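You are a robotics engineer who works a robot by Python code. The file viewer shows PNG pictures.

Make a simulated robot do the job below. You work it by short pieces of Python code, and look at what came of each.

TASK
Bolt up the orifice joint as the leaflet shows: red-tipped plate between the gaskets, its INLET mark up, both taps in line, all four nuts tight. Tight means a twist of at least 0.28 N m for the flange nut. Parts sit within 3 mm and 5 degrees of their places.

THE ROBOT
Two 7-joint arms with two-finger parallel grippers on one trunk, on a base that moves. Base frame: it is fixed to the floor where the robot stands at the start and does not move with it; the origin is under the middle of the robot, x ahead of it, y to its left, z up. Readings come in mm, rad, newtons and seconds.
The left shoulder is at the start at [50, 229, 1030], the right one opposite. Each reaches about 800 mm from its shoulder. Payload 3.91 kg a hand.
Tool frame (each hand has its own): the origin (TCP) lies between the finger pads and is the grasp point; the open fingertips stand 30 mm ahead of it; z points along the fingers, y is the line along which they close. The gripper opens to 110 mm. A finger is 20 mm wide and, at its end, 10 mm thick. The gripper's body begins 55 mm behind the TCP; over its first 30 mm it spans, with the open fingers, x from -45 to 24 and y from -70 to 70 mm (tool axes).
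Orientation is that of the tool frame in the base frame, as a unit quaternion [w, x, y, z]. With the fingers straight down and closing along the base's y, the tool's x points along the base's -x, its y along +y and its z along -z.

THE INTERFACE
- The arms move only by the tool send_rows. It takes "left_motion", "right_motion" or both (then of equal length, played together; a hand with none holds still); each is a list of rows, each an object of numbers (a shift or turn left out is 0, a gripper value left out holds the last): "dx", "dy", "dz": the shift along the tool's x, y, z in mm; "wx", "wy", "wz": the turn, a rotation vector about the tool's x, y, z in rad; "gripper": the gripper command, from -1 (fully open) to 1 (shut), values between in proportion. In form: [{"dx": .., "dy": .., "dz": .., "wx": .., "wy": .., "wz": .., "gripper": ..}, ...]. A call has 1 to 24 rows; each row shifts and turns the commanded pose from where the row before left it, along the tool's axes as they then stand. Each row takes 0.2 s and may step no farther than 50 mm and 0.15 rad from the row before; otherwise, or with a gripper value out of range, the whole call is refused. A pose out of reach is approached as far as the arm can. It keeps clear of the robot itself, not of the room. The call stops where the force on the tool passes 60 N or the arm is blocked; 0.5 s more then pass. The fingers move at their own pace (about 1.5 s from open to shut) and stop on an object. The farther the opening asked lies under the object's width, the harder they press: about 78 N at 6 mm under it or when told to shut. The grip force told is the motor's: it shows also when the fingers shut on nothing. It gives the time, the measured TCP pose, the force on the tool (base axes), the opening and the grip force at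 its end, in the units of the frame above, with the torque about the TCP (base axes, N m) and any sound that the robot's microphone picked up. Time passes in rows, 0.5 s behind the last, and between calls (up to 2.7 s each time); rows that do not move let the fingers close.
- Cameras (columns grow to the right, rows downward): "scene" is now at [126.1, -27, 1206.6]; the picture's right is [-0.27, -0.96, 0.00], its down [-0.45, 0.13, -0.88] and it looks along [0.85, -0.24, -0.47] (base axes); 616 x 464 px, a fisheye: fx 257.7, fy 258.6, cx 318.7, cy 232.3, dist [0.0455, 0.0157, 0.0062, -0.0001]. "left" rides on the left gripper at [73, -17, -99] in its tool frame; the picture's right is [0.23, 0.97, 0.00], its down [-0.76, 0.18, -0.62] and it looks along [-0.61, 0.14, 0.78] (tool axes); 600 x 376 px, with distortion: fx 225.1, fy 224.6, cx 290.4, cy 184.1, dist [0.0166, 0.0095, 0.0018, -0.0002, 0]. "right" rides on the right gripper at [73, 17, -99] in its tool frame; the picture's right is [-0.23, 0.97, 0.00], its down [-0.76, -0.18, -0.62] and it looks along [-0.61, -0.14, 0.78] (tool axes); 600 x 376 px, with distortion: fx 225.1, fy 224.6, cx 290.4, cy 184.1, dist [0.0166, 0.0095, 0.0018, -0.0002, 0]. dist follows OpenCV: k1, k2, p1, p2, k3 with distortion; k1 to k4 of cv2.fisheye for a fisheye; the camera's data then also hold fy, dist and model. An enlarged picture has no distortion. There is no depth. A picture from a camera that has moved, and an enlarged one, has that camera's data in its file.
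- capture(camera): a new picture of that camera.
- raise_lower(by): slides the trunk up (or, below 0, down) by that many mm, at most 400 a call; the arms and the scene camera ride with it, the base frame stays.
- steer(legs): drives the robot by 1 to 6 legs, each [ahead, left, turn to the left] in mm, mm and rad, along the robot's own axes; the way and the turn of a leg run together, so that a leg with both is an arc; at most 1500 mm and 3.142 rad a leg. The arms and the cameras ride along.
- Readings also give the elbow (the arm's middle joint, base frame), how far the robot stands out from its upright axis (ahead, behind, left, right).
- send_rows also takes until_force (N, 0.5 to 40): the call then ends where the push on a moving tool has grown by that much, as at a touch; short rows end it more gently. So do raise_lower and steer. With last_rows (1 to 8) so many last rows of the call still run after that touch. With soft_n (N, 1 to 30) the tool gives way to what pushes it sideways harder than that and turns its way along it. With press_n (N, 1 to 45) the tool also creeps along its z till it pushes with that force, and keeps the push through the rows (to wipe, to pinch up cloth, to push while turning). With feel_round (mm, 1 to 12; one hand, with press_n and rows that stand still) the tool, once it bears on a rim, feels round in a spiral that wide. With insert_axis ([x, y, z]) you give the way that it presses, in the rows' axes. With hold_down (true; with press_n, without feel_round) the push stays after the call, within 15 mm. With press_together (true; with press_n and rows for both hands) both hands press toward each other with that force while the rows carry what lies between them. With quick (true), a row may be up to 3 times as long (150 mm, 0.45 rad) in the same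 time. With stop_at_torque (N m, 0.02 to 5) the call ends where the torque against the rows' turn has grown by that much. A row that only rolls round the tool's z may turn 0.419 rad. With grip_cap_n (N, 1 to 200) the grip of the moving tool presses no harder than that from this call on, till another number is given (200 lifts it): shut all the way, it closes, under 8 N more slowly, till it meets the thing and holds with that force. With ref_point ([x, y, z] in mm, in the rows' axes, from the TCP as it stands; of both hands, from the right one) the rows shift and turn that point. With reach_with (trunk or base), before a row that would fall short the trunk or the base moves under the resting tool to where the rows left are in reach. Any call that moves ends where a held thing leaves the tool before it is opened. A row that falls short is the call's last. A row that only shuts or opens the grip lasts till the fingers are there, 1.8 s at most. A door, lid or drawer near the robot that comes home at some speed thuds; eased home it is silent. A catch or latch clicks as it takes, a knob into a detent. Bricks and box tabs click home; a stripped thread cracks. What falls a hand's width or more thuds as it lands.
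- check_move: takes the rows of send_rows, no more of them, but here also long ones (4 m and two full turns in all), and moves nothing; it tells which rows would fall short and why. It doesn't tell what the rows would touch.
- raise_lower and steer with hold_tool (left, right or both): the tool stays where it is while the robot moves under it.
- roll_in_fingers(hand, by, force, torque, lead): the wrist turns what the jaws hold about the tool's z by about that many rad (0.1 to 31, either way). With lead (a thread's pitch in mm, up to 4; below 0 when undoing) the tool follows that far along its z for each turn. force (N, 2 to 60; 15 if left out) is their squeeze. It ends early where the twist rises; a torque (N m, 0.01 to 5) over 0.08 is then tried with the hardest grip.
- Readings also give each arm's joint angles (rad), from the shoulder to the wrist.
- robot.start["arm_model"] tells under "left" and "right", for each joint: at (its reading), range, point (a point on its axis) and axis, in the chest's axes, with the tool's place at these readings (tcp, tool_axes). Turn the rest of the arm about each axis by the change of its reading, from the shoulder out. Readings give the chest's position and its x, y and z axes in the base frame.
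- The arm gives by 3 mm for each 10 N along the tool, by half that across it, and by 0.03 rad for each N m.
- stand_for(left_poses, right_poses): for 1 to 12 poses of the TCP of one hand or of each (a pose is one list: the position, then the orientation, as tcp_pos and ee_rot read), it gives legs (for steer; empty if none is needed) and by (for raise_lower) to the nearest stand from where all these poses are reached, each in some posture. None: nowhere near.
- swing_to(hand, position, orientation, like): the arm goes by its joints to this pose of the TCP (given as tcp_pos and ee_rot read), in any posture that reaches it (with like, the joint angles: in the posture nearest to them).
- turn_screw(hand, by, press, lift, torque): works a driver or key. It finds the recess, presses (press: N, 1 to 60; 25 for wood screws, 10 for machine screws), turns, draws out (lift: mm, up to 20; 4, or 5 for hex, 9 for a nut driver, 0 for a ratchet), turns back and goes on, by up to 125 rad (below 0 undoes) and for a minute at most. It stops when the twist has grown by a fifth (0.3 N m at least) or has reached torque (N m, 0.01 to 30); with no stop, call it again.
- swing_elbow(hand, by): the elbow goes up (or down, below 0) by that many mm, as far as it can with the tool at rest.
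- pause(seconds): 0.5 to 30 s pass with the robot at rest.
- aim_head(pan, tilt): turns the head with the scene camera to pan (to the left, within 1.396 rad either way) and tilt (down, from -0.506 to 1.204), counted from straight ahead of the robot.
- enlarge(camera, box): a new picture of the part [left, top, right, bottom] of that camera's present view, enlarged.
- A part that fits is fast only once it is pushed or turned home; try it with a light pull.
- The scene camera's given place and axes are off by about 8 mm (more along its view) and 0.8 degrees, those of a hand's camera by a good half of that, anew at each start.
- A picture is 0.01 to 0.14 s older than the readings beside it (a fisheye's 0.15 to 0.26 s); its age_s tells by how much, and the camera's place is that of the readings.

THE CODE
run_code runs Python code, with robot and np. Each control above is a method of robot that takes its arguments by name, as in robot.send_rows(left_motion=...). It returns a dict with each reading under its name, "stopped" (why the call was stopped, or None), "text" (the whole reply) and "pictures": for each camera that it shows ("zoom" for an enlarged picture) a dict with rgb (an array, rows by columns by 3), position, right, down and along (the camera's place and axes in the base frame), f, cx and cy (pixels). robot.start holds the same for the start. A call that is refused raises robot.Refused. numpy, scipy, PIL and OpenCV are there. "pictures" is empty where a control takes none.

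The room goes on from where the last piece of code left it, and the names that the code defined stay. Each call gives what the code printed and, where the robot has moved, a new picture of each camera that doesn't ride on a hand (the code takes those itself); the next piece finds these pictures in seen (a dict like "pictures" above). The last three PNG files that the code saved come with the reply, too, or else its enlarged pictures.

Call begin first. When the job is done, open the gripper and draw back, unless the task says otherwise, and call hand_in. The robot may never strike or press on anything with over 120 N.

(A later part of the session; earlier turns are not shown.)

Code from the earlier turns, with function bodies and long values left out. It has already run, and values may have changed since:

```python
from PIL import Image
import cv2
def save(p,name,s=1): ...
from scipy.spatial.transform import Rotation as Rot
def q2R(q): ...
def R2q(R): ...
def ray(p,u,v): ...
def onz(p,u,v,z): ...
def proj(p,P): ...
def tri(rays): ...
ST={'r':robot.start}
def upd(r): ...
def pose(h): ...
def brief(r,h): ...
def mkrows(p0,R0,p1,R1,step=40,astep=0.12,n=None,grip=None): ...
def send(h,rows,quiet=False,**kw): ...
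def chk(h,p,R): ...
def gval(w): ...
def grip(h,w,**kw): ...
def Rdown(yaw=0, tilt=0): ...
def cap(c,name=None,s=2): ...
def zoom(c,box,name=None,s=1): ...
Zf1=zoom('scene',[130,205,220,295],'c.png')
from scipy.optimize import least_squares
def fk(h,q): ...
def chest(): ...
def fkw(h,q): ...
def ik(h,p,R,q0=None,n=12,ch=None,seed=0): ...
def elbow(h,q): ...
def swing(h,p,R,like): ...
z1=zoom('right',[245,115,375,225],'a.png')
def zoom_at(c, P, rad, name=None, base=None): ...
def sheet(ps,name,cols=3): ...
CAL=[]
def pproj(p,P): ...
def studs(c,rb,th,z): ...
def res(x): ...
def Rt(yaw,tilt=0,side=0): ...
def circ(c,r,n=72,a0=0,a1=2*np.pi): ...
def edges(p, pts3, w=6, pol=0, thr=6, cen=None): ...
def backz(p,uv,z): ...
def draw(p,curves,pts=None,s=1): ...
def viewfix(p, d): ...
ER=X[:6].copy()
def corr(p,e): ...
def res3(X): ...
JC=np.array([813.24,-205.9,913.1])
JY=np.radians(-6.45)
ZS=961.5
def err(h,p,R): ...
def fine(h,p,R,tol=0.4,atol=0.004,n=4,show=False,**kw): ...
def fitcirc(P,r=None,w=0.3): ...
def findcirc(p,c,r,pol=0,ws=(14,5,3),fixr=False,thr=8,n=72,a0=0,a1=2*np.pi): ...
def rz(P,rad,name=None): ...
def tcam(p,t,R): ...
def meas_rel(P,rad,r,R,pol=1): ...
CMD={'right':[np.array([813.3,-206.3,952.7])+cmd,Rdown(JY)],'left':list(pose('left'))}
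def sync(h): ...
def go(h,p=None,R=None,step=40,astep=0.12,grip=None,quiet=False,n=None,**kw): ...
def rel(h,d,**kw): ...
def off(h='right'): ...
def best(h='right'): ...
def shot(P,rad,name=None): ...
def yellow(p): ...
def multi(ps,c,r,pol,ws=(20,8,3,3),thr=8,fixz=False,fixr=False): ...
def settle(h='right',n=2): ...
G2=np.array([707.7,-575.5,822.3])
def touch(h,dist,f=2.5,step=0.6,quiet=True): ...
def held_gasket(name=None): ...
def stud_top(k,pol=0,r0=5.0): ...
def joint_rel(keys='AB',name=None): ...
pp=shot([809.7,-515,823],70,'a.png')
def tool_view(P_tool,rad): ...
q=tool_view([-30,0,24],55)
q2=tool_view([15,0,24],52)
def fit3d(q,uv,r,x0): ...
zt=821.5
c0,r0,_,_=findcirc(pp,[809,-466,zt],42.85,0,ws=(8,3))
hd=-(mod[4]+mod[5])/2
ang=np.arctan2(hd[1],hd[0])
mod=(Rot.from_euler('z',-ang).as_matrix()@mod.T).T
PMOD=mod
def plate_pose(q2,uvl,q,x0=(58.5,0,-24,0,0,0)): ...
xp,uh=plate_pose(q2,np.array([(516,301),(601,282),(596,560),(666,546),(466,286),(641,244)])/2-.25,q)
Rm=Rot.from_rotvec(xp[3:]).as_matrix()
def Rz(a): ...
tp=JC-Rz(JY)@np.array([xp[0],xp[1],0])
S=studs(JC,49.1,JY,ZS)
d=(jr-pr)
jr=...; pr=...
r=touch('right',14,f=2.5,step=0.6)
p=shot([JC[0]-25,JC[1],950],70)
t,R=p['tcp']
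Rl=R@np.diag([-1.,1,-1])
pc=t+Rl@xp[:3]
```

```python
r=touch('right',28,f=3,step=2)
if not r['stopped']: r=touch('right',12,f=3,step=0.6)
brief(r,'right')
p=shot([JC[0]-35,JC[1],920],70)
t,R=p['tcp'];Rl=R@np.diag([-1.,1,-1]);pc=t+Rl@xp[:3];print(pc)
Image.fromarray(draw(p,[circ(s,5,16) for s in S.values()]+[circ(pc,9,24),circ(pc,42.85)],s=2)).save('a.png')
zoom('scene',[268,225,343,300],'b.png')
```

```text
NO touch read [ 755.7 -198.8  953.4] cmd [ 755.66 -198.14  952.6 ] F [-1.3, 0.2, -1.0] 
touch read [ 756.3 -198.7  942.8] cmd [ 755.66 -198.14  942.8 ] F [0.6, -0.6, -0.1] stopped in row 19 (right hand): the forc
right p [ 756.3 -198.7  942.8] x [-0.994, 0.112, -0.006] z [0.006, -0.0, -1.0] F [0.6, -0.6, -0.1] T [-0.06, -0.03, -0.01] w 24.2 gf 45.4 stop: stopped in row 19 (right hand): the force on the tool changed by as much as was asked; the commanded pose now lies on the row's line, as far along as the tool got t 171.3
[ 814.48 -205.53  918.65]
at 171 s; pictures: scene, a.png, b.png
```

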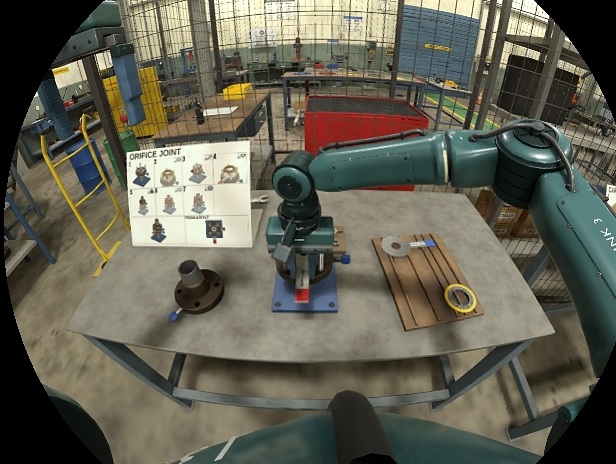

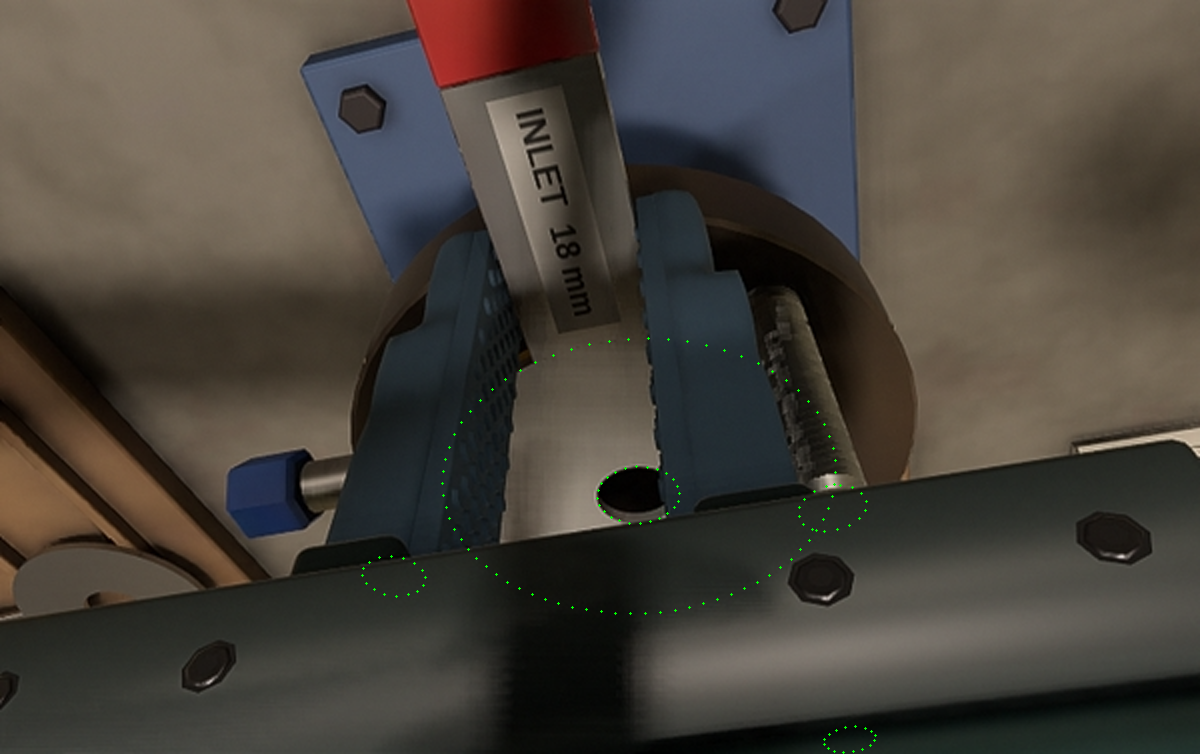

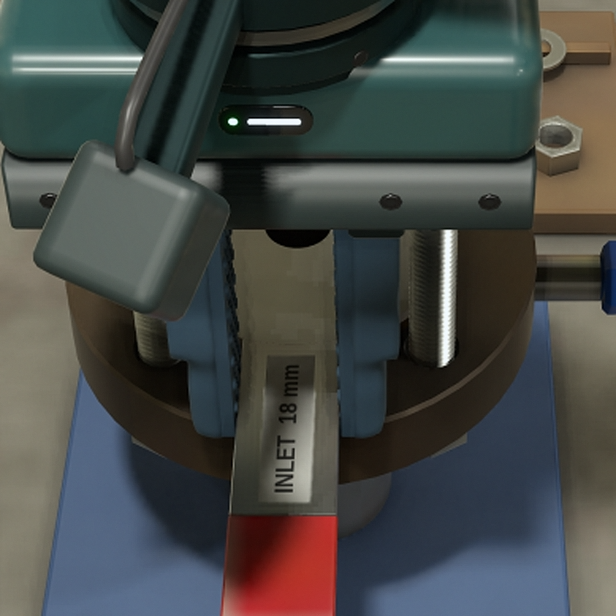

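```python
grip('right',35,quiet=True);settle()
rel('right',[0,0,70],step=12,quiet=True)
go('right',[818,-206,1012],grip=gval(96),quiet=True);settle(n=4)
p=shot(JC+[-20,0,10],80);save(p,'a.png',2)
c,r,m,uv=findcirc(p,JC+[0,0,7],9,0,ws=(8,3));print('hole',c,r,m)
c2,r2,m2,uv2=findcirc(p,JC+[0,0,7],42.85,0,ws=(6,3));print('disc',c2,r2,m2)
print(joint_rel()+best()[0])
zoom('scene',[268,220,343,295],'b.png')
```

```text
hole [ 814.54 -205.08  920.1 ] 8.871667396472116 0.040398405815096794
disc [ 814.64 -205.06  920.1 ] 42.580592720100796 0.04676086127446055
A 4.98 0.03 centre rel [ -2.23   0.4  -51.  ]
B 4.97 0.03 centre rel [ -2.07   0.88 -51.  ]
[ 814.65 -205.71  961.5 ]
at 176 s; pictures: scene, a.png, b.png
```

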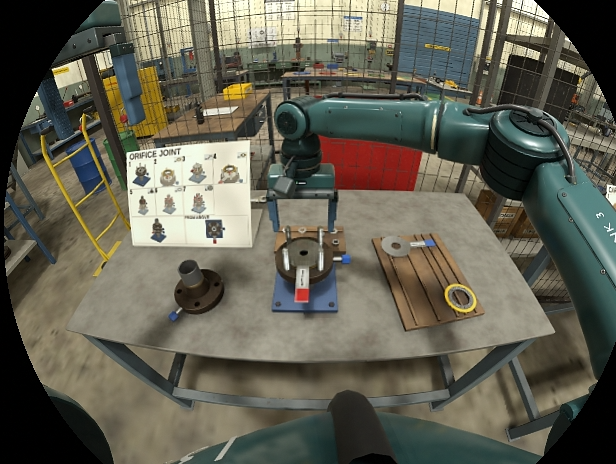

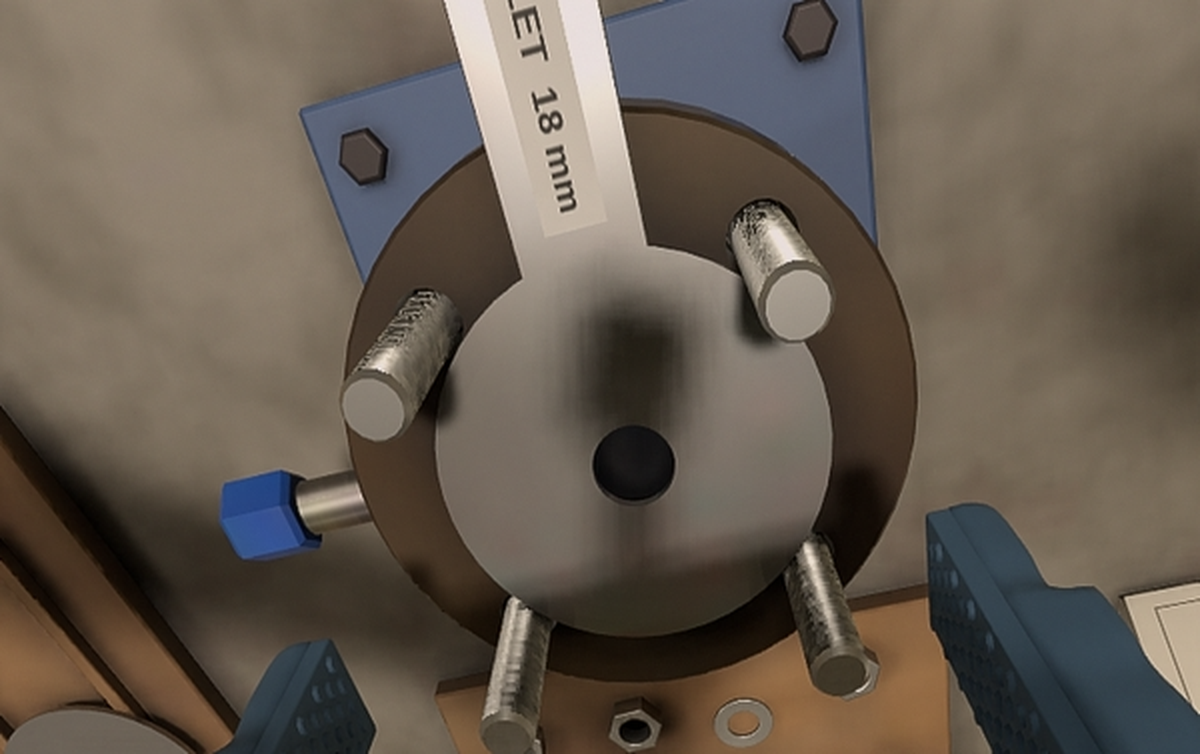

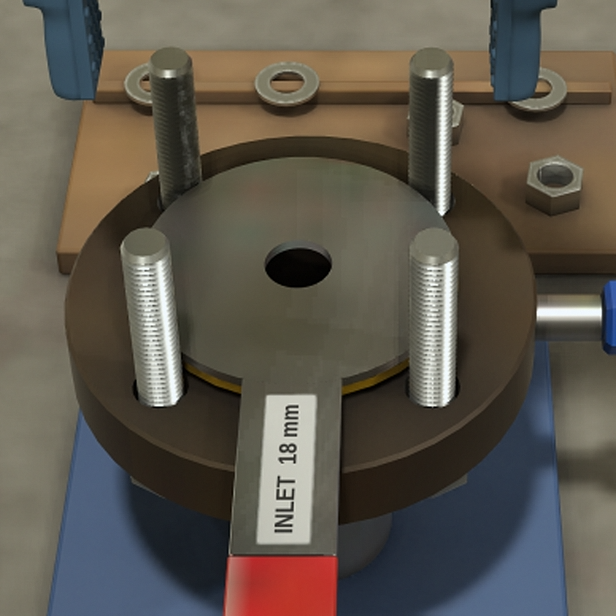

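```python
for nm,uv in dict(l=(445,0),r=(603,0),l2=(521,277),r2=(646,245)).items(): print(nm,Rz(-JY)@(backz(p,np.array(uv)/2-.25,919)[0]-c2))
go('right',[750,-420,1010],Rdown(0),quiet=True)
go('right',[G2[0],G2[1],920],Rdown(0),grip=gval(95),quiet=True)
go('right',[G2[0],G2[1],864],step=12);settle(n=3);off()
def gasket_rel(P):
    p=shot(P,58,'a.png');c,r,m,uv=findcirc(yellow(p),P,34.9,+1)
    d=(p['position']+(c-p['position'])*34.9/r)-p['tcp'][0];print('rel',d,m);return d
d=gasket_rel(G2+[0,0,2])
```

```text
l [-83.24 -12.14  -1.1 ]
r [-77.34  13.19  -1.1 ]
l2 [-40.86 -12.56  -1.1 ]
r2 [-40.73  12.08  -1.1 ]
right p [ 709.5 -574.   864.9] x [-1.0, 0.0, 0.0] z [0.0, 0.002, -1.0] F [1.2, 0.0, -0.4] T [-0.01, -0.05, -0.02] w 95.8 gf 0.1 stop: None t 180.4
cmd-read [-1.7 -1.2 -0.9] [-2.  0.  0.]
rel [ -0.66  -0.45 -40.59] 0.06571752062597014
at 181 s; pictures: scene, a.png
```

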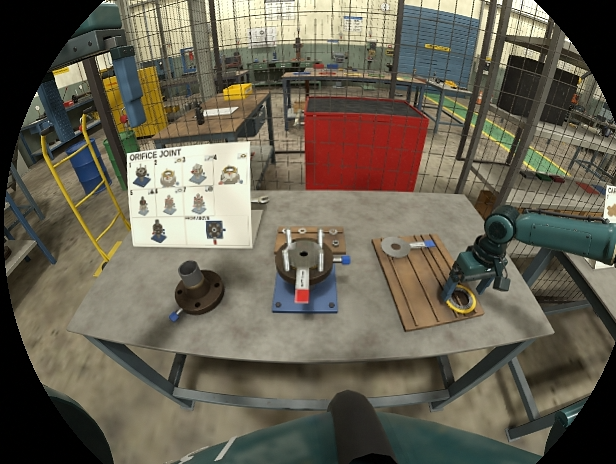

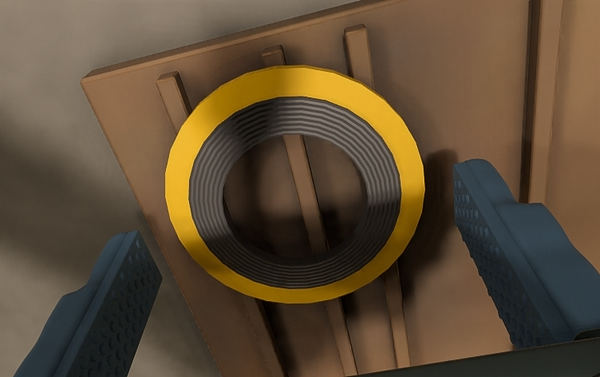

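```python
rel('right',[d[0],d[1],d[2]+24.9],step=2,until_force=4,quiet=True);settle()
d=gasket_rel(G2+[0,0,2])
if abs(d[2]+24.9)>0.6 or np.hypot(d[0],d[1])>1:
    rel('right',[d[0],d[1],d[2]+24.9],step=1,quiet=True);settle();d=gasket_rel(G2+[0,0,2])
r=send('right',[dict(gripper=1.0)],grip_cap_n=20);settle(n=3);brief(ST['r'],'right')
rel('right',[0,0,15],step=3);settle()
hg=held_gasket('a.png')
```

```text
rel [  0.27   1.98 -24.52] 0.07655644037583542
rel [  0.12  -0.34 -24.81] 0.0683173365083114
right p [ 708.2 -576.   847.4] x [-1.0, -0.008, -0.0] z [-0.0, 0.004, -1.0] F [-0.5, -0.1, 0.1] T [-0.01, 0.02, -0.01] w 83.1 gf 22.2 stop: None t 186.3
right p [ 708.2 -576.   847.4] x [-1.0, -0.008, -0.0] z [-0.0, 0.004, -1.0] F [-0.1, 0.0, 0.1] T [0.02, -0.02, 0.01] w 83.1 gf 21.8 stop: None t 187.0
right p [ 707.4 -574.1  863.6] x [-1.0, -0.004, -0.0] z [-0.0, 0.004, -1.0] F [-0.7, 0.2, -1.3] T [0.03, 0.01, 0.0] w 83.1 gf 21.8 stop: None t 188.3
held (ahead,left,up of TCP) [ -0.03  -0.45 -24.69] with tilt [  0.03  -0.42 -24.79] [-0.25 -0.06] res 0.08367778708142737
at 189 s; pictures: scene, a.png
```

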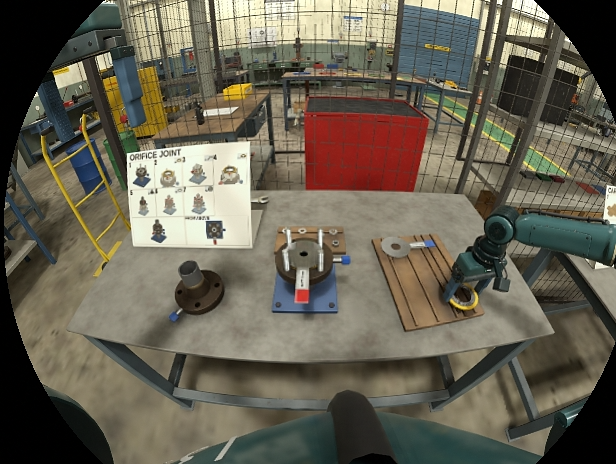

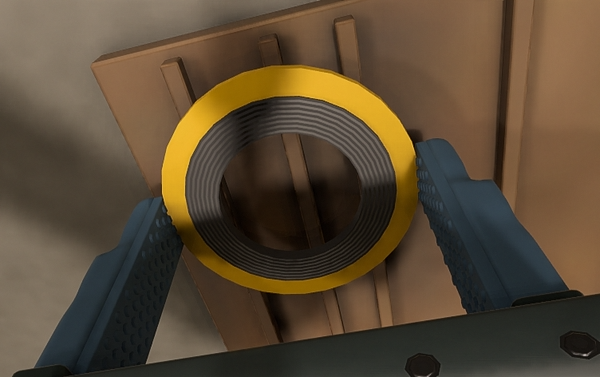

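```python
go('right',[708,-575,1020],step=25,quiet=True)
go('right',[JC[0]+0.5,JC[1]+0.4,1020],Rdown(JY),step=25,quiet=True)
go('right',[JC[0]+0.5,JC[1]+0.4,996],step=8);settle(n=3);off()
hg=held_gasket()
for i in range(4):
    jr=joint_rel('AB');t,R=best();pr=R@np.diag([-1.,1,-1])@hg;d=jr-pr;d[2]=0;print('diff',d)
    if np.linalg.norm(d)<0.5:break
    rel('right',d*0.7,quiet=True);settle()
r=touch('right',14,f=2.5,step=0.7)
hg=held_gasket('a.png')
```

```text
right p [ 812.8 -205.5  995.4] x [-0.994, 0.106, 0.006] z [-0.006, 0.0, -1.0] F [0.6, 0.2, -0.5] T [0.03, -0.01, 0.0] w 83.1 gf 21.5 stop: None t 195.1
cmd-read [ 1.34 -1.2  -0.7 ] [-0. -4. -7.]
held (ahead,left,up of TCP) [  0.04  -0.48 -24.83] with tilt [  0.11  -0.43 -25.  ] [-0.4  -0.17] res 0.0840897304746413
A 4.97 0.03 centre rel [  0.58  -1.07 -34.85]
B 4.96 0.03 centre rel [  0.6   -0.68 -34.85]
diff [ 0.71 -0.4   0.  ]
A 4.96 0.03 centre rel [ -0.55  -0.86 -34.4 ]
B 4.95 0.03 centre rel [ -0.55  -0.54 -34.4 ]
diff [-0.43 -0.23  0.  ]
NO touch read [ 813.6 -206.8  982.6] cmd [ 814.24 -205.78  982.  ] F [0.5, -0.1, -0.3] 
held (ahead,left,up of TCP) [  0.07  -0.49 -24.86] with tilt [  0.15  -0.45 -25.04] [-0.4  -0.17] res 0.07756638652793413
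at 201 s; pictures: scene, a.png
```

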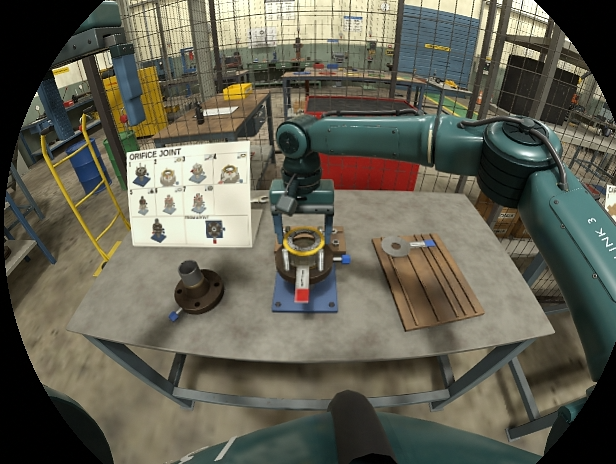

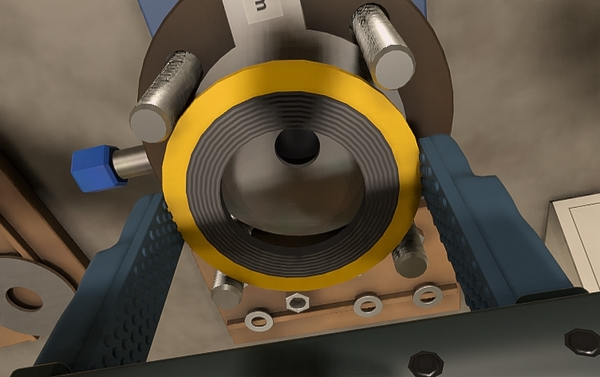

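```python
r=touch('right',28,f=3,step=2)
if not r['stopped']: r=touch('right',12,f=2.5,step=0.6)
hg=held_gasket();zt=CMD['right'][0][2]
if r['stopped'] and zt<953:
    grip('right',96,quiet=True);settle()
    go('right',[816,-205.5,1012],step=15,quiet=True);settle(n=3)
    p=shot(JC+[-10,0,15],72);save(p,'a.png',2)
    c,r_,m,uv=findcirc(yellow(p),JC+[0,0,10],34.9,+1);print('gasket',c,r_,m,p['position']+(c-p['position'])*34.9/r_)
    c2,r2,m2,uv2=findcirc(p,JC+[0,0,6],9,0,ws=(6,3));print('hole',c2,r2,m2)
    print(joint_rel()+best()[0])
zoom('scene',[268,220,343,295],'b.png')
```

```text
NO touch read [ 813.4 -205.4  952.4] cmd [ 814.24 -205.78  954.  ] F [0.4, -0.8, -1.7] 
touch read [ 813.8 -206.1  949.3] cmd [ 814.24 -205.78  949.3 ] F [0.1, 0.3, 0.8] stopped in row 11 (right hand): the forc
held (ahead,left,up of TCP) [ -0.03  -0.47 -24.71] with tilt [  0.04  -0.44 -24.88] [-0.33 -0.17] res 0.07107224855949212
gasket [ 814.56 -206.98  923.1 ] 35.03400067896739 0.07671608015702347 [ 814.28 -206.88  923.84]
hole [ 814.32 -205.63  919.1 ] 8.893792571159615 0.035368722534673935
A 4.94 0.03 centre rel [ -1.55  -0.13 -50.9 ]
B 4.94 0.03 centre rel [ -1.54   0.03 -50.9 ]
[ 814.11 -206.1   961.5 ]
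at 210 s; pictures: scene, a.png, b.png
```

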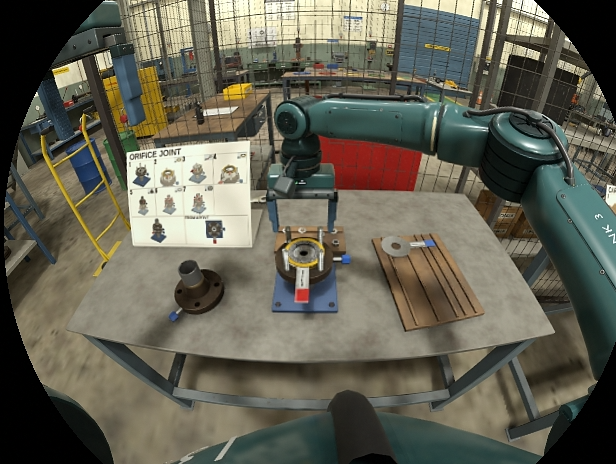

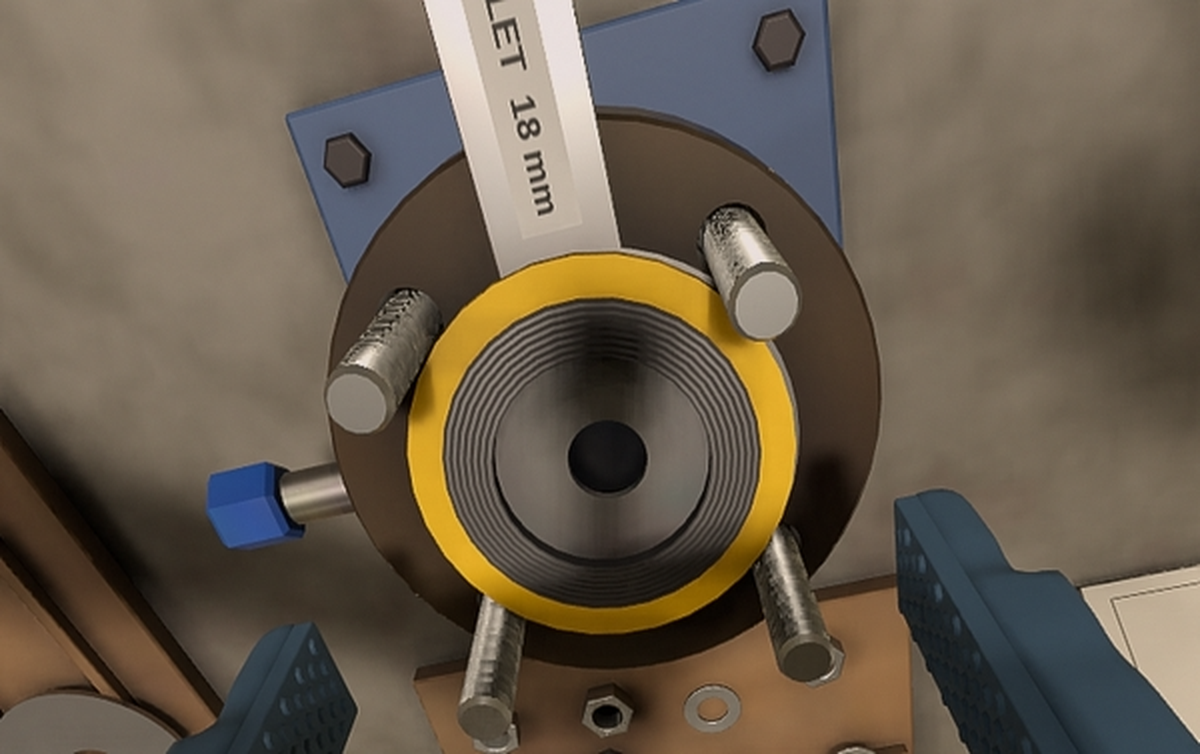

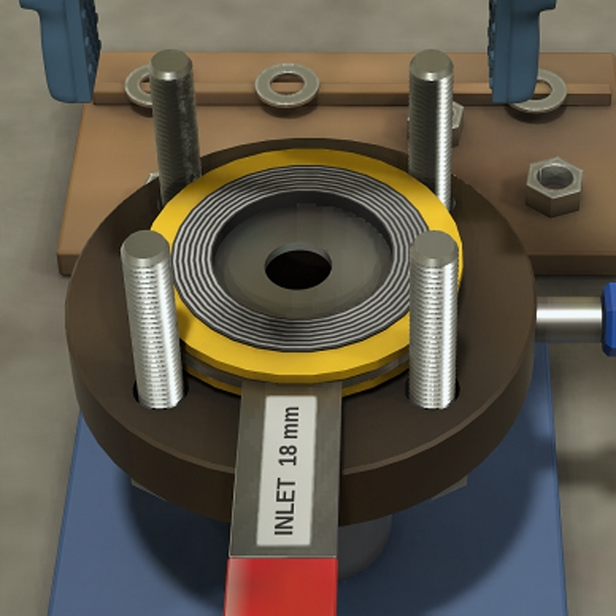

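```python
zc=corr(z1,ER)
for nm,uv in dict(n1=(171,199),n2=(258,185),n3=(258,235),n4=(417,146),wflat=(337,181),w1=(202,265),w2=(359,242),w3=(443,228)).items(): print(nm,backz(zc,uv,820)[0])
f6=corr(CAL[6]['full'],ER)
print('pipe top',tri([ray(f6,74,152.5),ray(Zf1,294,163)]))
print('tap',tri([ray(f6,129,173),ray(Zf1,160,496)]))
print('edge',onz(f6,240,178,800),onz(f6,450,141,800))
for z in (400,500,600): print('knee',onz(f6,293,213,z),onz(f6,375,195,z))
print(ST['r']['robot x, y, heading'],ST['r']['stands out'])
```

```text
n1 [ 943.24 -301.96  820.  ]
n2 [ 950.07 -254.15  820.  ]
n3 [ 982.64 -264.92  820.  ]
n4 [ 953.9  -168.69  820.  ]
wflat [ 961.52 -213.34  820.  ]
w1 [ 993.12 -302.86  820.  ]
w2 [1006.35 -212.16  820.  ]
w3 [1011.95 -165.3   820.  ]
pipe top (array([814.06,  61.64, 897.27]), [2.458479453306968, 2.458479453306924])
tap (array([734.93, 112.42, 812.78]), [2.931345090499519, 2.9313450904994354])
edge [649.58 -58.27 800.  ] [ 600.47 -429.47  800.  ]
knee [134.06   9.16 400.  ] [ 120.   -367.53  400.  ]
knee [231.73 -23.76 500.  ] [ 219.56 -349.93  500.  ]
knee [329.4  -56.67 600.  ] [ 319.11 -332.33  600.  ]
[297.9, -189.6, -0.11] [565.0, 295.0, 495.0, 295.0]
at 210 s; pictures: none, as the robot has not moved
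```

```python
go('right',[816,-205.5,1080],quiet=True)
go('right',[690,-300,1090],quiet=True)
t0=ST['r']['clock']
r=upd(robot.steer(legs=[[0,222,0]]));print(r['stopped'],r['robot x, y, heading'],r['clock']-t0);t0=r['clock']
r=upd(robot.steer(legs=[[72,0,0],[0,0,0.137]]));print(r['stopped'],r['robot x, y, heading'],r['clock']-t0)
print(r['text'])
r=upd(robot.aim_head(pan=-0.3,tilt=0.8))
sync('right');sync('left')
```

```text
None [317.3, 32.2, -0.105] 2.5999999999999943
stopped in leg 1: the robot was blocked (the scanner: something stands in the base's way); the commanded pose is now the measured one [363.3, 24.5, -0.105] 3.5
clock: 218.4
left_tcp_pos: [770.4, 253.5, 1279.6]
left_ee_rot: [0.002, 0.054, 0.999, 0.001]
left_wrist_force: [-0.8, 0.8, -0.2]
left_wrist_torque: [0.01, -0.03, 0.02]
left_width: 109.8
left_finger_force: 0.2
left_joint angles: [2.85, 0.709, -2.351, 1.574, -0.728, 1.81, -2.553]
left_elbow: [538.3, 426.4, 1383.7]
right_tcp_pos: [756.4, -84.3, 1088.7]
right_ee_rot: [-0.001, 0.053, 0.999, 0.001]
right_wrist_force: [1.2, -0.6, -0.5]
right_wrist_torque: [0.02, 0.0, 0.01]
right_width: 96.1
right_finger_force: 0.1
right_joint angles: [2.086, 0.463, -1.775, 1.812, 2.03, -1.503, 1.285]
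right_elbow: [625.8, -354.6, 1290.4]
trunk travel left (down, up): [-373.0, 130.0]
robot x, y, heading: [363.3, 24.5, -0.105]
stands out: [447.0, 295.0, 495.0, 410.0]
chest position: [363.3, 24.9, 1152.4]
chest axes: [[0.9944, -0.1056, 0.0], [0.1056, 0.9944, 0.0], [0.0, 0.0, 1.0]]
head pan, tilt: [0.0, 0.702]
stops so far: 1
stopped in leg 1: the robot was blocked (the scanner: something stands in the base's way); the commanded pose is now the measured one
at 220 s; pictures: scene
```

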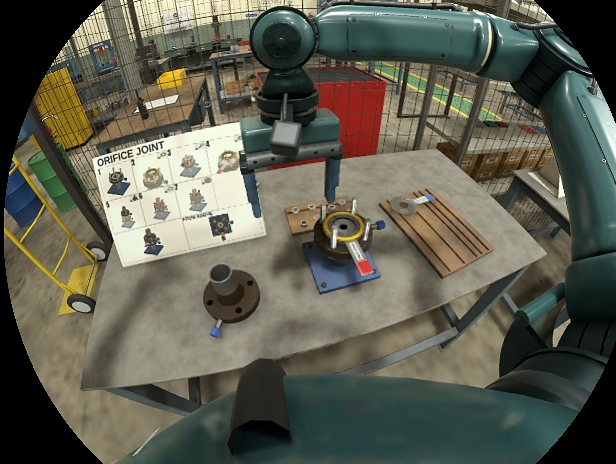

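```python
F0=np.array([814,62,822.])
FV=[]
for pt,yaw in (([815,30,1000],-0.56),([830,55,975],-0.56),([800,90,990],-0.1)):
    go('right',pt,Rdown(yaw),grip=gval(80),quiet=True);settle(n=3);off()
    FV.append(shot(F0+[0,0,25],85))
print(ST['r']['right_joint angles'])
sheet([cv2.resize(p['rgb'],None,fx=1.5,fy=1.5,interpolation=cv2.INTER_CUBIC) for p in FV],'a.png',2)
```

```text
cmd-read [ 2.1 -0.1 -1.5] [-2. -1. -3.]
cmd-read [ 1.9 -0.6  0.4] [-1. -4. -5.]
cmd-read [ 0.5  1.5 -0.4] [-0. -2. -4.]
[1.85, -0.117, -1.834, 1.312, 1.923, -1.368, 1.346]
at 226 s; pictures: scene, a.png
```

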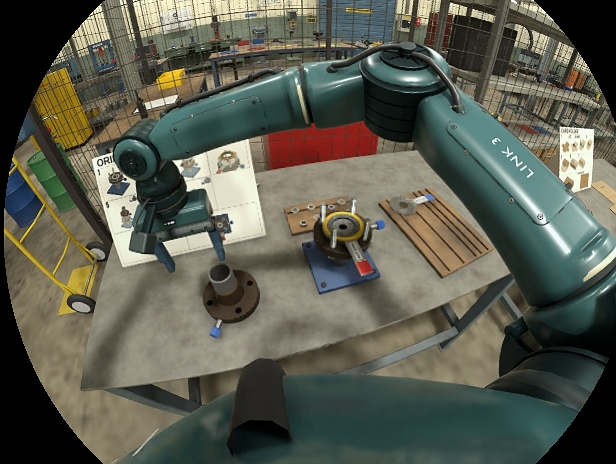

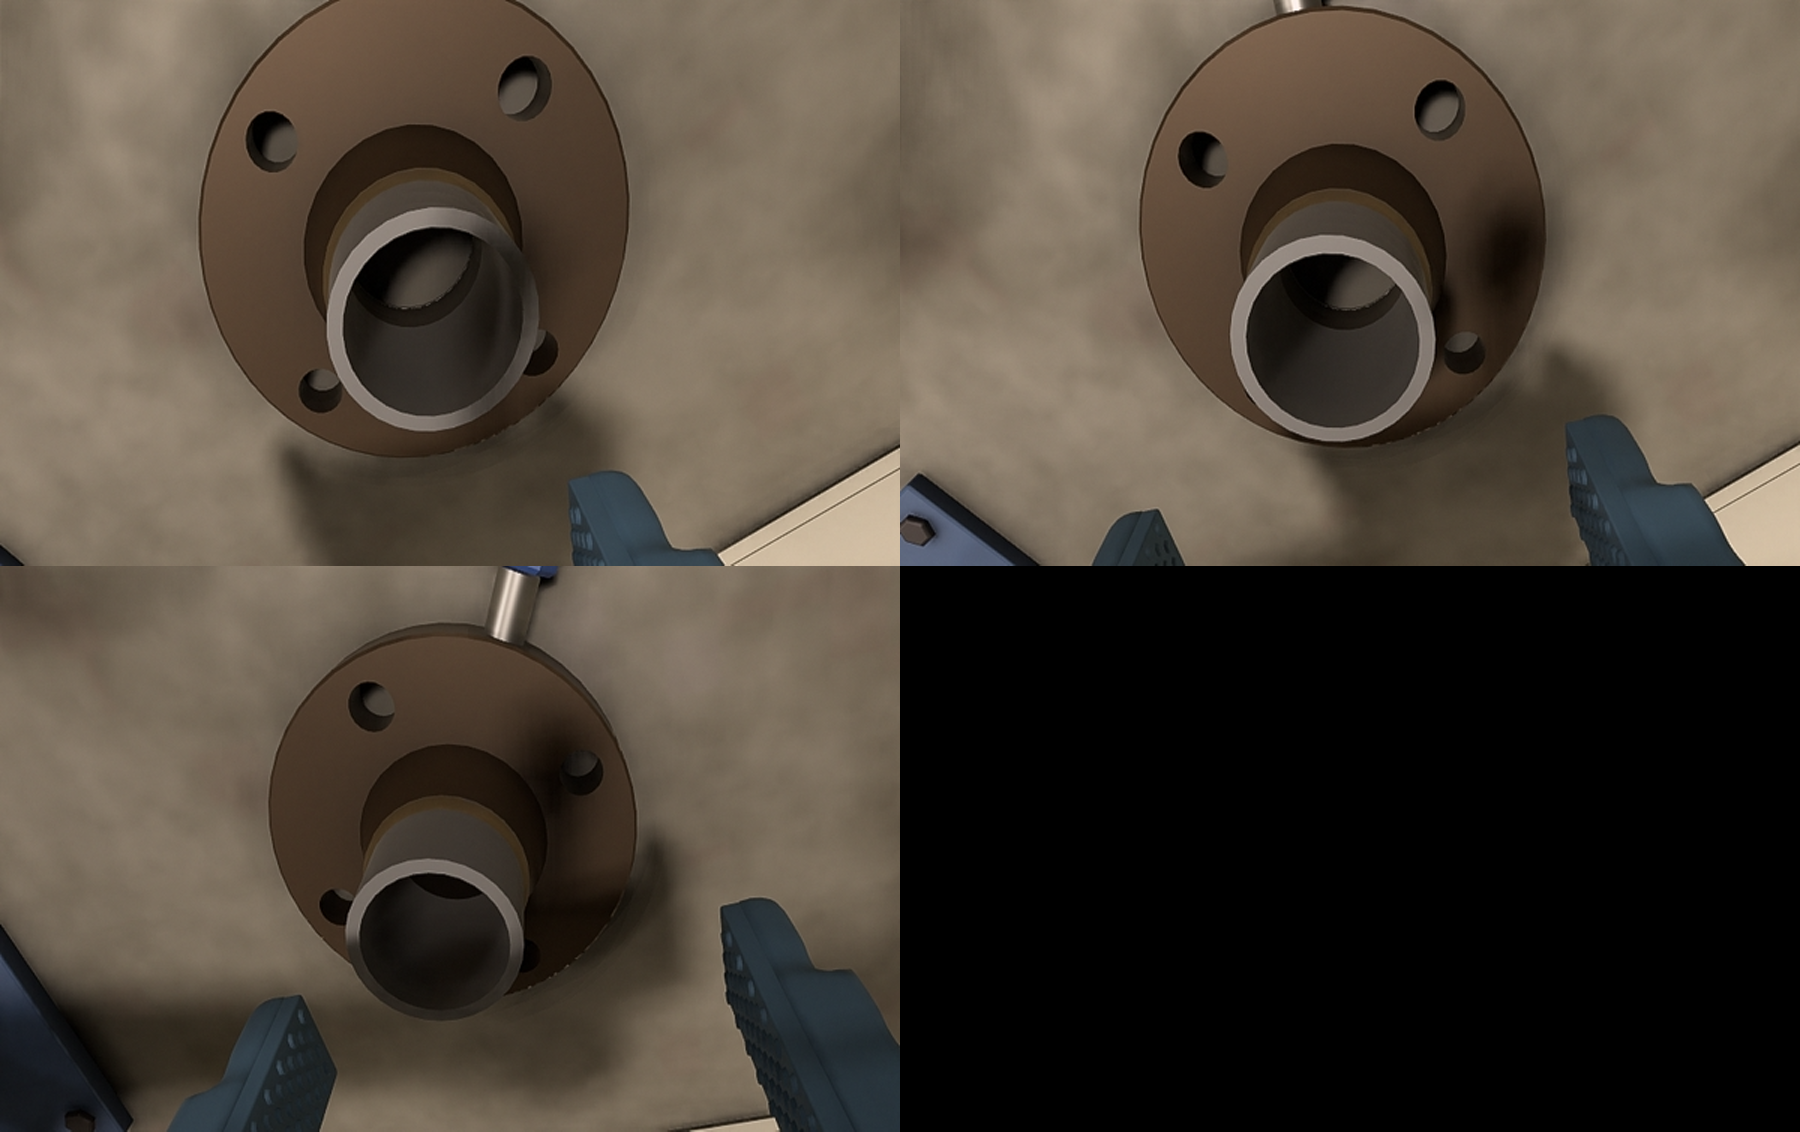

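```python
def T(ps,uvs,s=1.5): return tri([ray(p,(u+.5)/s-.5,(v+.5)/s-.5) for p,(u,v) in zip(ps,uvs)])
H1=T(FV,[(271,141),(303,159),(371,140)]);H2=T(FV,[(525,88),(540,110),(581,206)]);PT=T(FV,[(432,321),(433,341),(434,378)])
print(H1,H2,PT)
xh1,_=multi(FV,H1[0],7,0,ws=(6,3),thr=4);xh2,_=multi(FV,H2[0],7,0,ws=(6,3),thr=4)
xpt,_=multi(FV,PT[0],20.4,1,ws=(12,4,3));xpo,_=multi(FV,xpt[:3],24.1,0,ws=(4,3))
xo,_=multi(FV,[xpt[0],xpt[1],xh1[2]],62,0,ws=(6,3))
xhub,_=multi(FV,[xpt[0],xpt[1],xh1[2]],32,0,ws=(6,3),thr=4)
d=xh2[:2]-xh1[:2];print(np.linalg.norm(d),np.degrees(np.arctan2(d[1],d[0])))
sheet([draw(p,[circ(x[:3],x[3],48) for x in (xh1,xh2,xpt,xpo,xo,xhub)],s=1.5) for p in FV],'a.png',2)
```

```text
(array([762.51,  53.11, 825.38]), [0.5395209895430585, 0.6550347855332872, 0.1560900502038263]) (array([802.43, 109.94, 825.85]), [0.6077503886971917, 0.7542273589592453, 0.18163522424431167]) (array([809.83,  62.49, 903.42]), [0.4227458546128848, 0.9476846441852764, 0.5305649819402084])
[762.71  53.06 825.89   7.13] [([763.0, 52.6], 7.12, 0.03), ([762.1, 53.4], 7.1, 0.03), ([762.8, 53.1], 7.11, 0.04)]
[802.45 109.78 826.09   7.14] [([802.9, 109.3], 7.11, 0.03), ([801.9, 110.3], 7.1, 0.03), ([802.5, 109.7], 7.22, 0.03)]
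[811.2   61.43 901.4   20.33] [([811.5, 60.9], 20.34, 0.03), ([810.6, 61.9], 20.36, 0.03), ([811.4, 61.4], 20.31, 0.04)]
[811.19  61.44 901.38  24.06] [([811.5, 60.9], 24.05, 0.04), ([810.6, 61.9], 24.09, 0.03), ([811.3, 61.5], 24.0, 0.04)]
[810.96  61.39 824.09  63.4 ] [([811.5, 60.9], 63.38, 0.03), ([810.4, 61.8], 63.39, 0.05), ([811.2, 61.3], 63.33, 0.06)]
[810.94  61.5  826.22  32.24] [([811.2, 61.1], 32.21, 0.05), ([810.3, 62.0], 32.21, 0.04), ([811.0, 61.5], 32.21, 0.04)]
69.26419438438565 54.98285259768575
at 226 s; pictures: a.png
```

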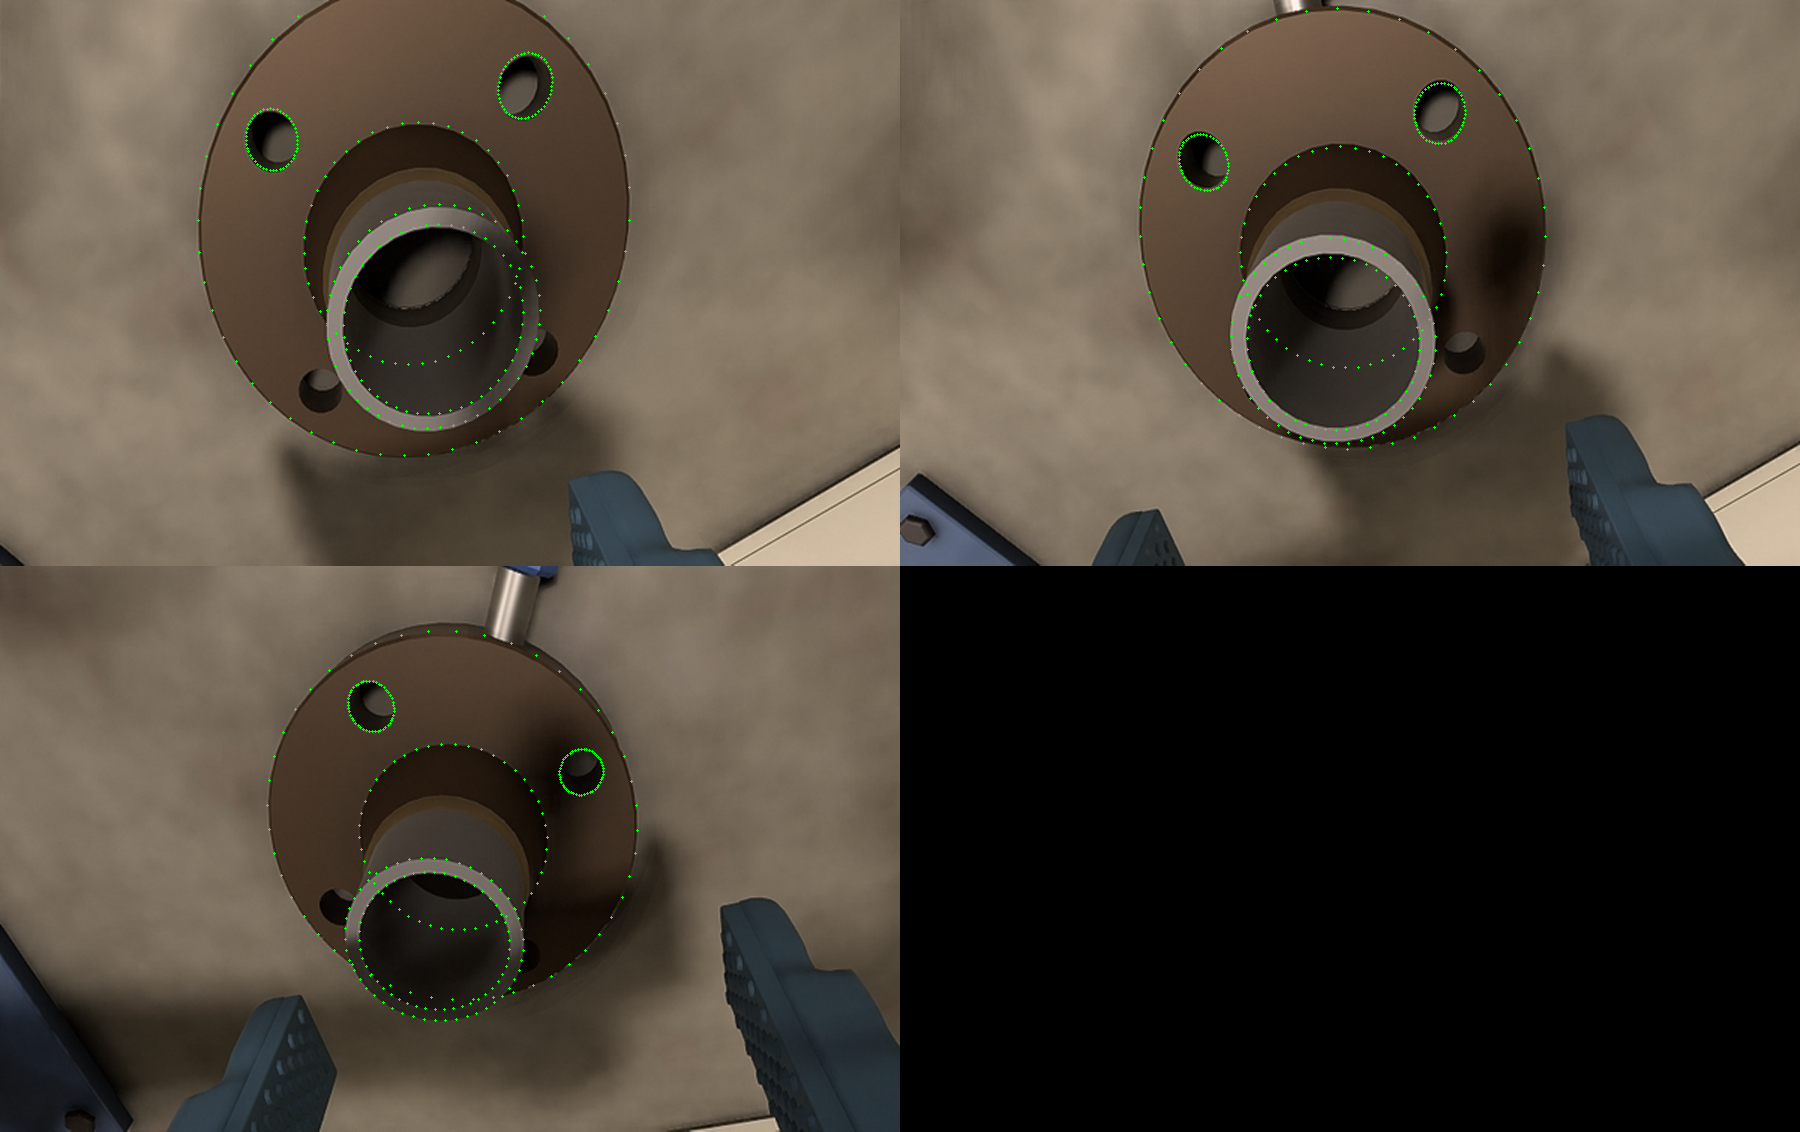

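```python
FC=np.array([811.1,61.4,825.7]);FY=np.radians(-35.0)
go('right',[FC[0],FC[1],960],Rdown(FY),step=20,grip=gval(70),quiet=True);settle(n=3);off()
def pipe_rel(P,name=None):
    p=shot(P,32,name);c,r,m,uv=findcirc(p,P,20.35,+1,ws=(16,5,3))
    d=(p['position']+(c-p['position'])*20.35/r)-p['tcp'][0];print('pipe rel',d,m);return d
d=pipe_rel([FC[0],FC[1],901.4])
rel('right',[d[0],d[1],-25],step=8,quiet=True);settle(n=3)
d=pipe_rel([FC[0],FC[1],901.4])
r=rel('right',[d[0],d[1],d[2]+2],step=4,until_force=4);settle(n=3)
d=pipe_rel([FC[0],FC[1],901.4])
cap('right','a.png');zoom('scene',[185,235,275,345],'b.png')
```

```text
cmd-read [ 0.7  0.2 -1.3] [-1. -4. -2.]
code25:4: RuntimeWarning: Mean of empty slice.
  c=P[:,:2].mean(0);o=least_squares(f,np.r_[c,np.mean(np.linalg.norm(P[:,:2]-c,axis=1))],loss='cauchy',f_scale=w)
numpy/_core/_methods.py:136: RuntimeWarning: invalid value encountered in divide
  ret = um.true_divide(
numpy/_core/fromnumeric.py:3860: RuntimeWarning: Mean of empty slice.
  return _methods._mean(a, axis=axis, dtype=dtype,
numpy/_core/_methods.py:144: RuntimeWarning: invalid value encountered in scalar divide
  ret = ret.dtype.type(ret / rcount)
Traceback (most recent call last):
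  File "code56", line 7, in <module>
    d=pipe_rel([FC[0],FC[1],901.4])
  File "code56", line 5, in pipe_rel
    p=shot(P,32,name);c,r,m,uv=findcirc(p,P,20.35,+1,ws=(16,5,3))
                               ~~~~~~~~^^^^^^^^^^^^^^^^^^^^^^^^^^
  File "code25", line 10, in findcirc
    cc,rr,m=fitcirc(P,r if fixr else None);c[:2]=cc;r=rr
            ~~~~~~~^^^^^^^^^^^^^^^^^^^^^^^
  File "code25", line 4, in fitcirc
    c=P[:,:2].mean(0);o=least_squares(f,np.r_[c,np.mean(np.linalg.norm(P[:,:2]-c,axis=1))],loss='cauchy',f_scale=w)
                        ~~~~~~~~~~~~~^^^^^^^^^^^^^^^^^^^^^^^^^^^^^^^^^^^^^^^^^^^^^^^^^^^^^^^^^^^^^^^^^^^^^^^^^^^^^^
ValueError: Initial guess is outside of provided bounds
at 228 s; pictures: scene, 473_zoom.png
```

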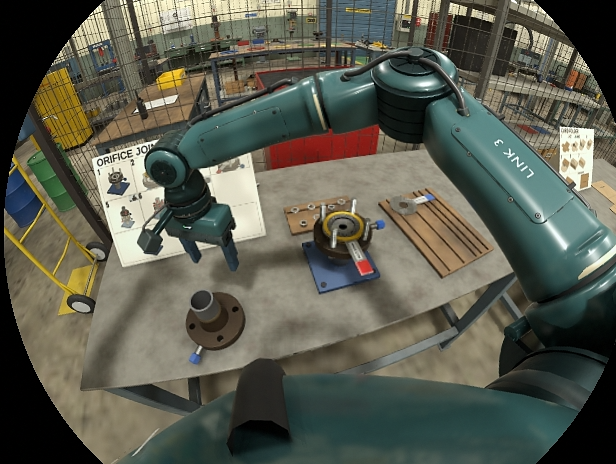

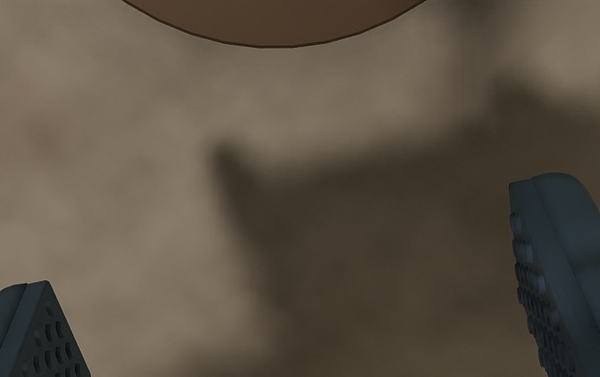

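```python
print(ST['r']['text'])
s=seen['scene'];print(onz(s,203,300,901),onz(s,196,358,813))
go('right',[790,70,1000],Rdown(FY),step=15);settle(n=3)
cap('right','a.png');zoom('scene',[165,270,265,375],'b.png')
```

```text
clock: 228.4
left_tcp_pos: [770.4, 253.4, 1279.6]
left_ee_rot: [0.002, 0.054, 0.999, 0.001]
left_wrist_force: [-0.6, 0.4, 0.7]
left_mean force: [0.07, 0.02, 0.1]
left_wrist_torque: [0.01, 0.0, 0.01]
left_width: 109.8
left_finger_force: 0.0
left_joint angles: [2.85, 0.709, -2.351, 1.574, -0.728, 1.81, -2.553]
left_elbow: [541.8, 426.6, 1380.7]
right_tcp_pos: [810.4, 61.2, 961.3]
right_ee_rot: [-0.002, 0.3, 0.954, 0.0]
right_wrist_force: [0.6, -0.1, -0.1]
right_mean force: [-0.19, 0.36, -0.11]
right_wrist_torque: [-0.01, -0.01, 0.02]
right_width: 70.6
right_finger_force: 0.2
right_joint angles: [1.838, -0.061, -1.923, 1.353, 1.929, -1.285, 1.813]
right_elbow: [689.1, -203.3, 1225.9]
right joints allow a turn about the tool's z of: [1.222, -4.712]
trunk travel left (down, up): [-373.0, 130.0]
robot x, y, heading: [363.3, 24.5, -0.105]
stands out: [489.0, 295.0, 495.0, 295.0]
chest position: [363.7, 24.9, 1152.0]
chest axes: [[0.9944, -0.1056, 0.0], [0.1056, 0.9944, 0.0], [0.0, 0.0, 1.0]]
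head pan, tilt: [-0.298, 0.799]
stops so far: 1
[755.82  96.88 901.  ] [688.79 157.01 813.  ]
right p [ 789.1   71.3 1001. ] x [-0.82, 0.572, 0.002] z [-0.002, 0.001, -1.0] F [0.3, -0.3, 0.3] T [0.02, 0.01, 0.03] w 70.6 gf 0.1 stop: None t 229.6
at 230 s; pictures: scene, a.png, b.png
```

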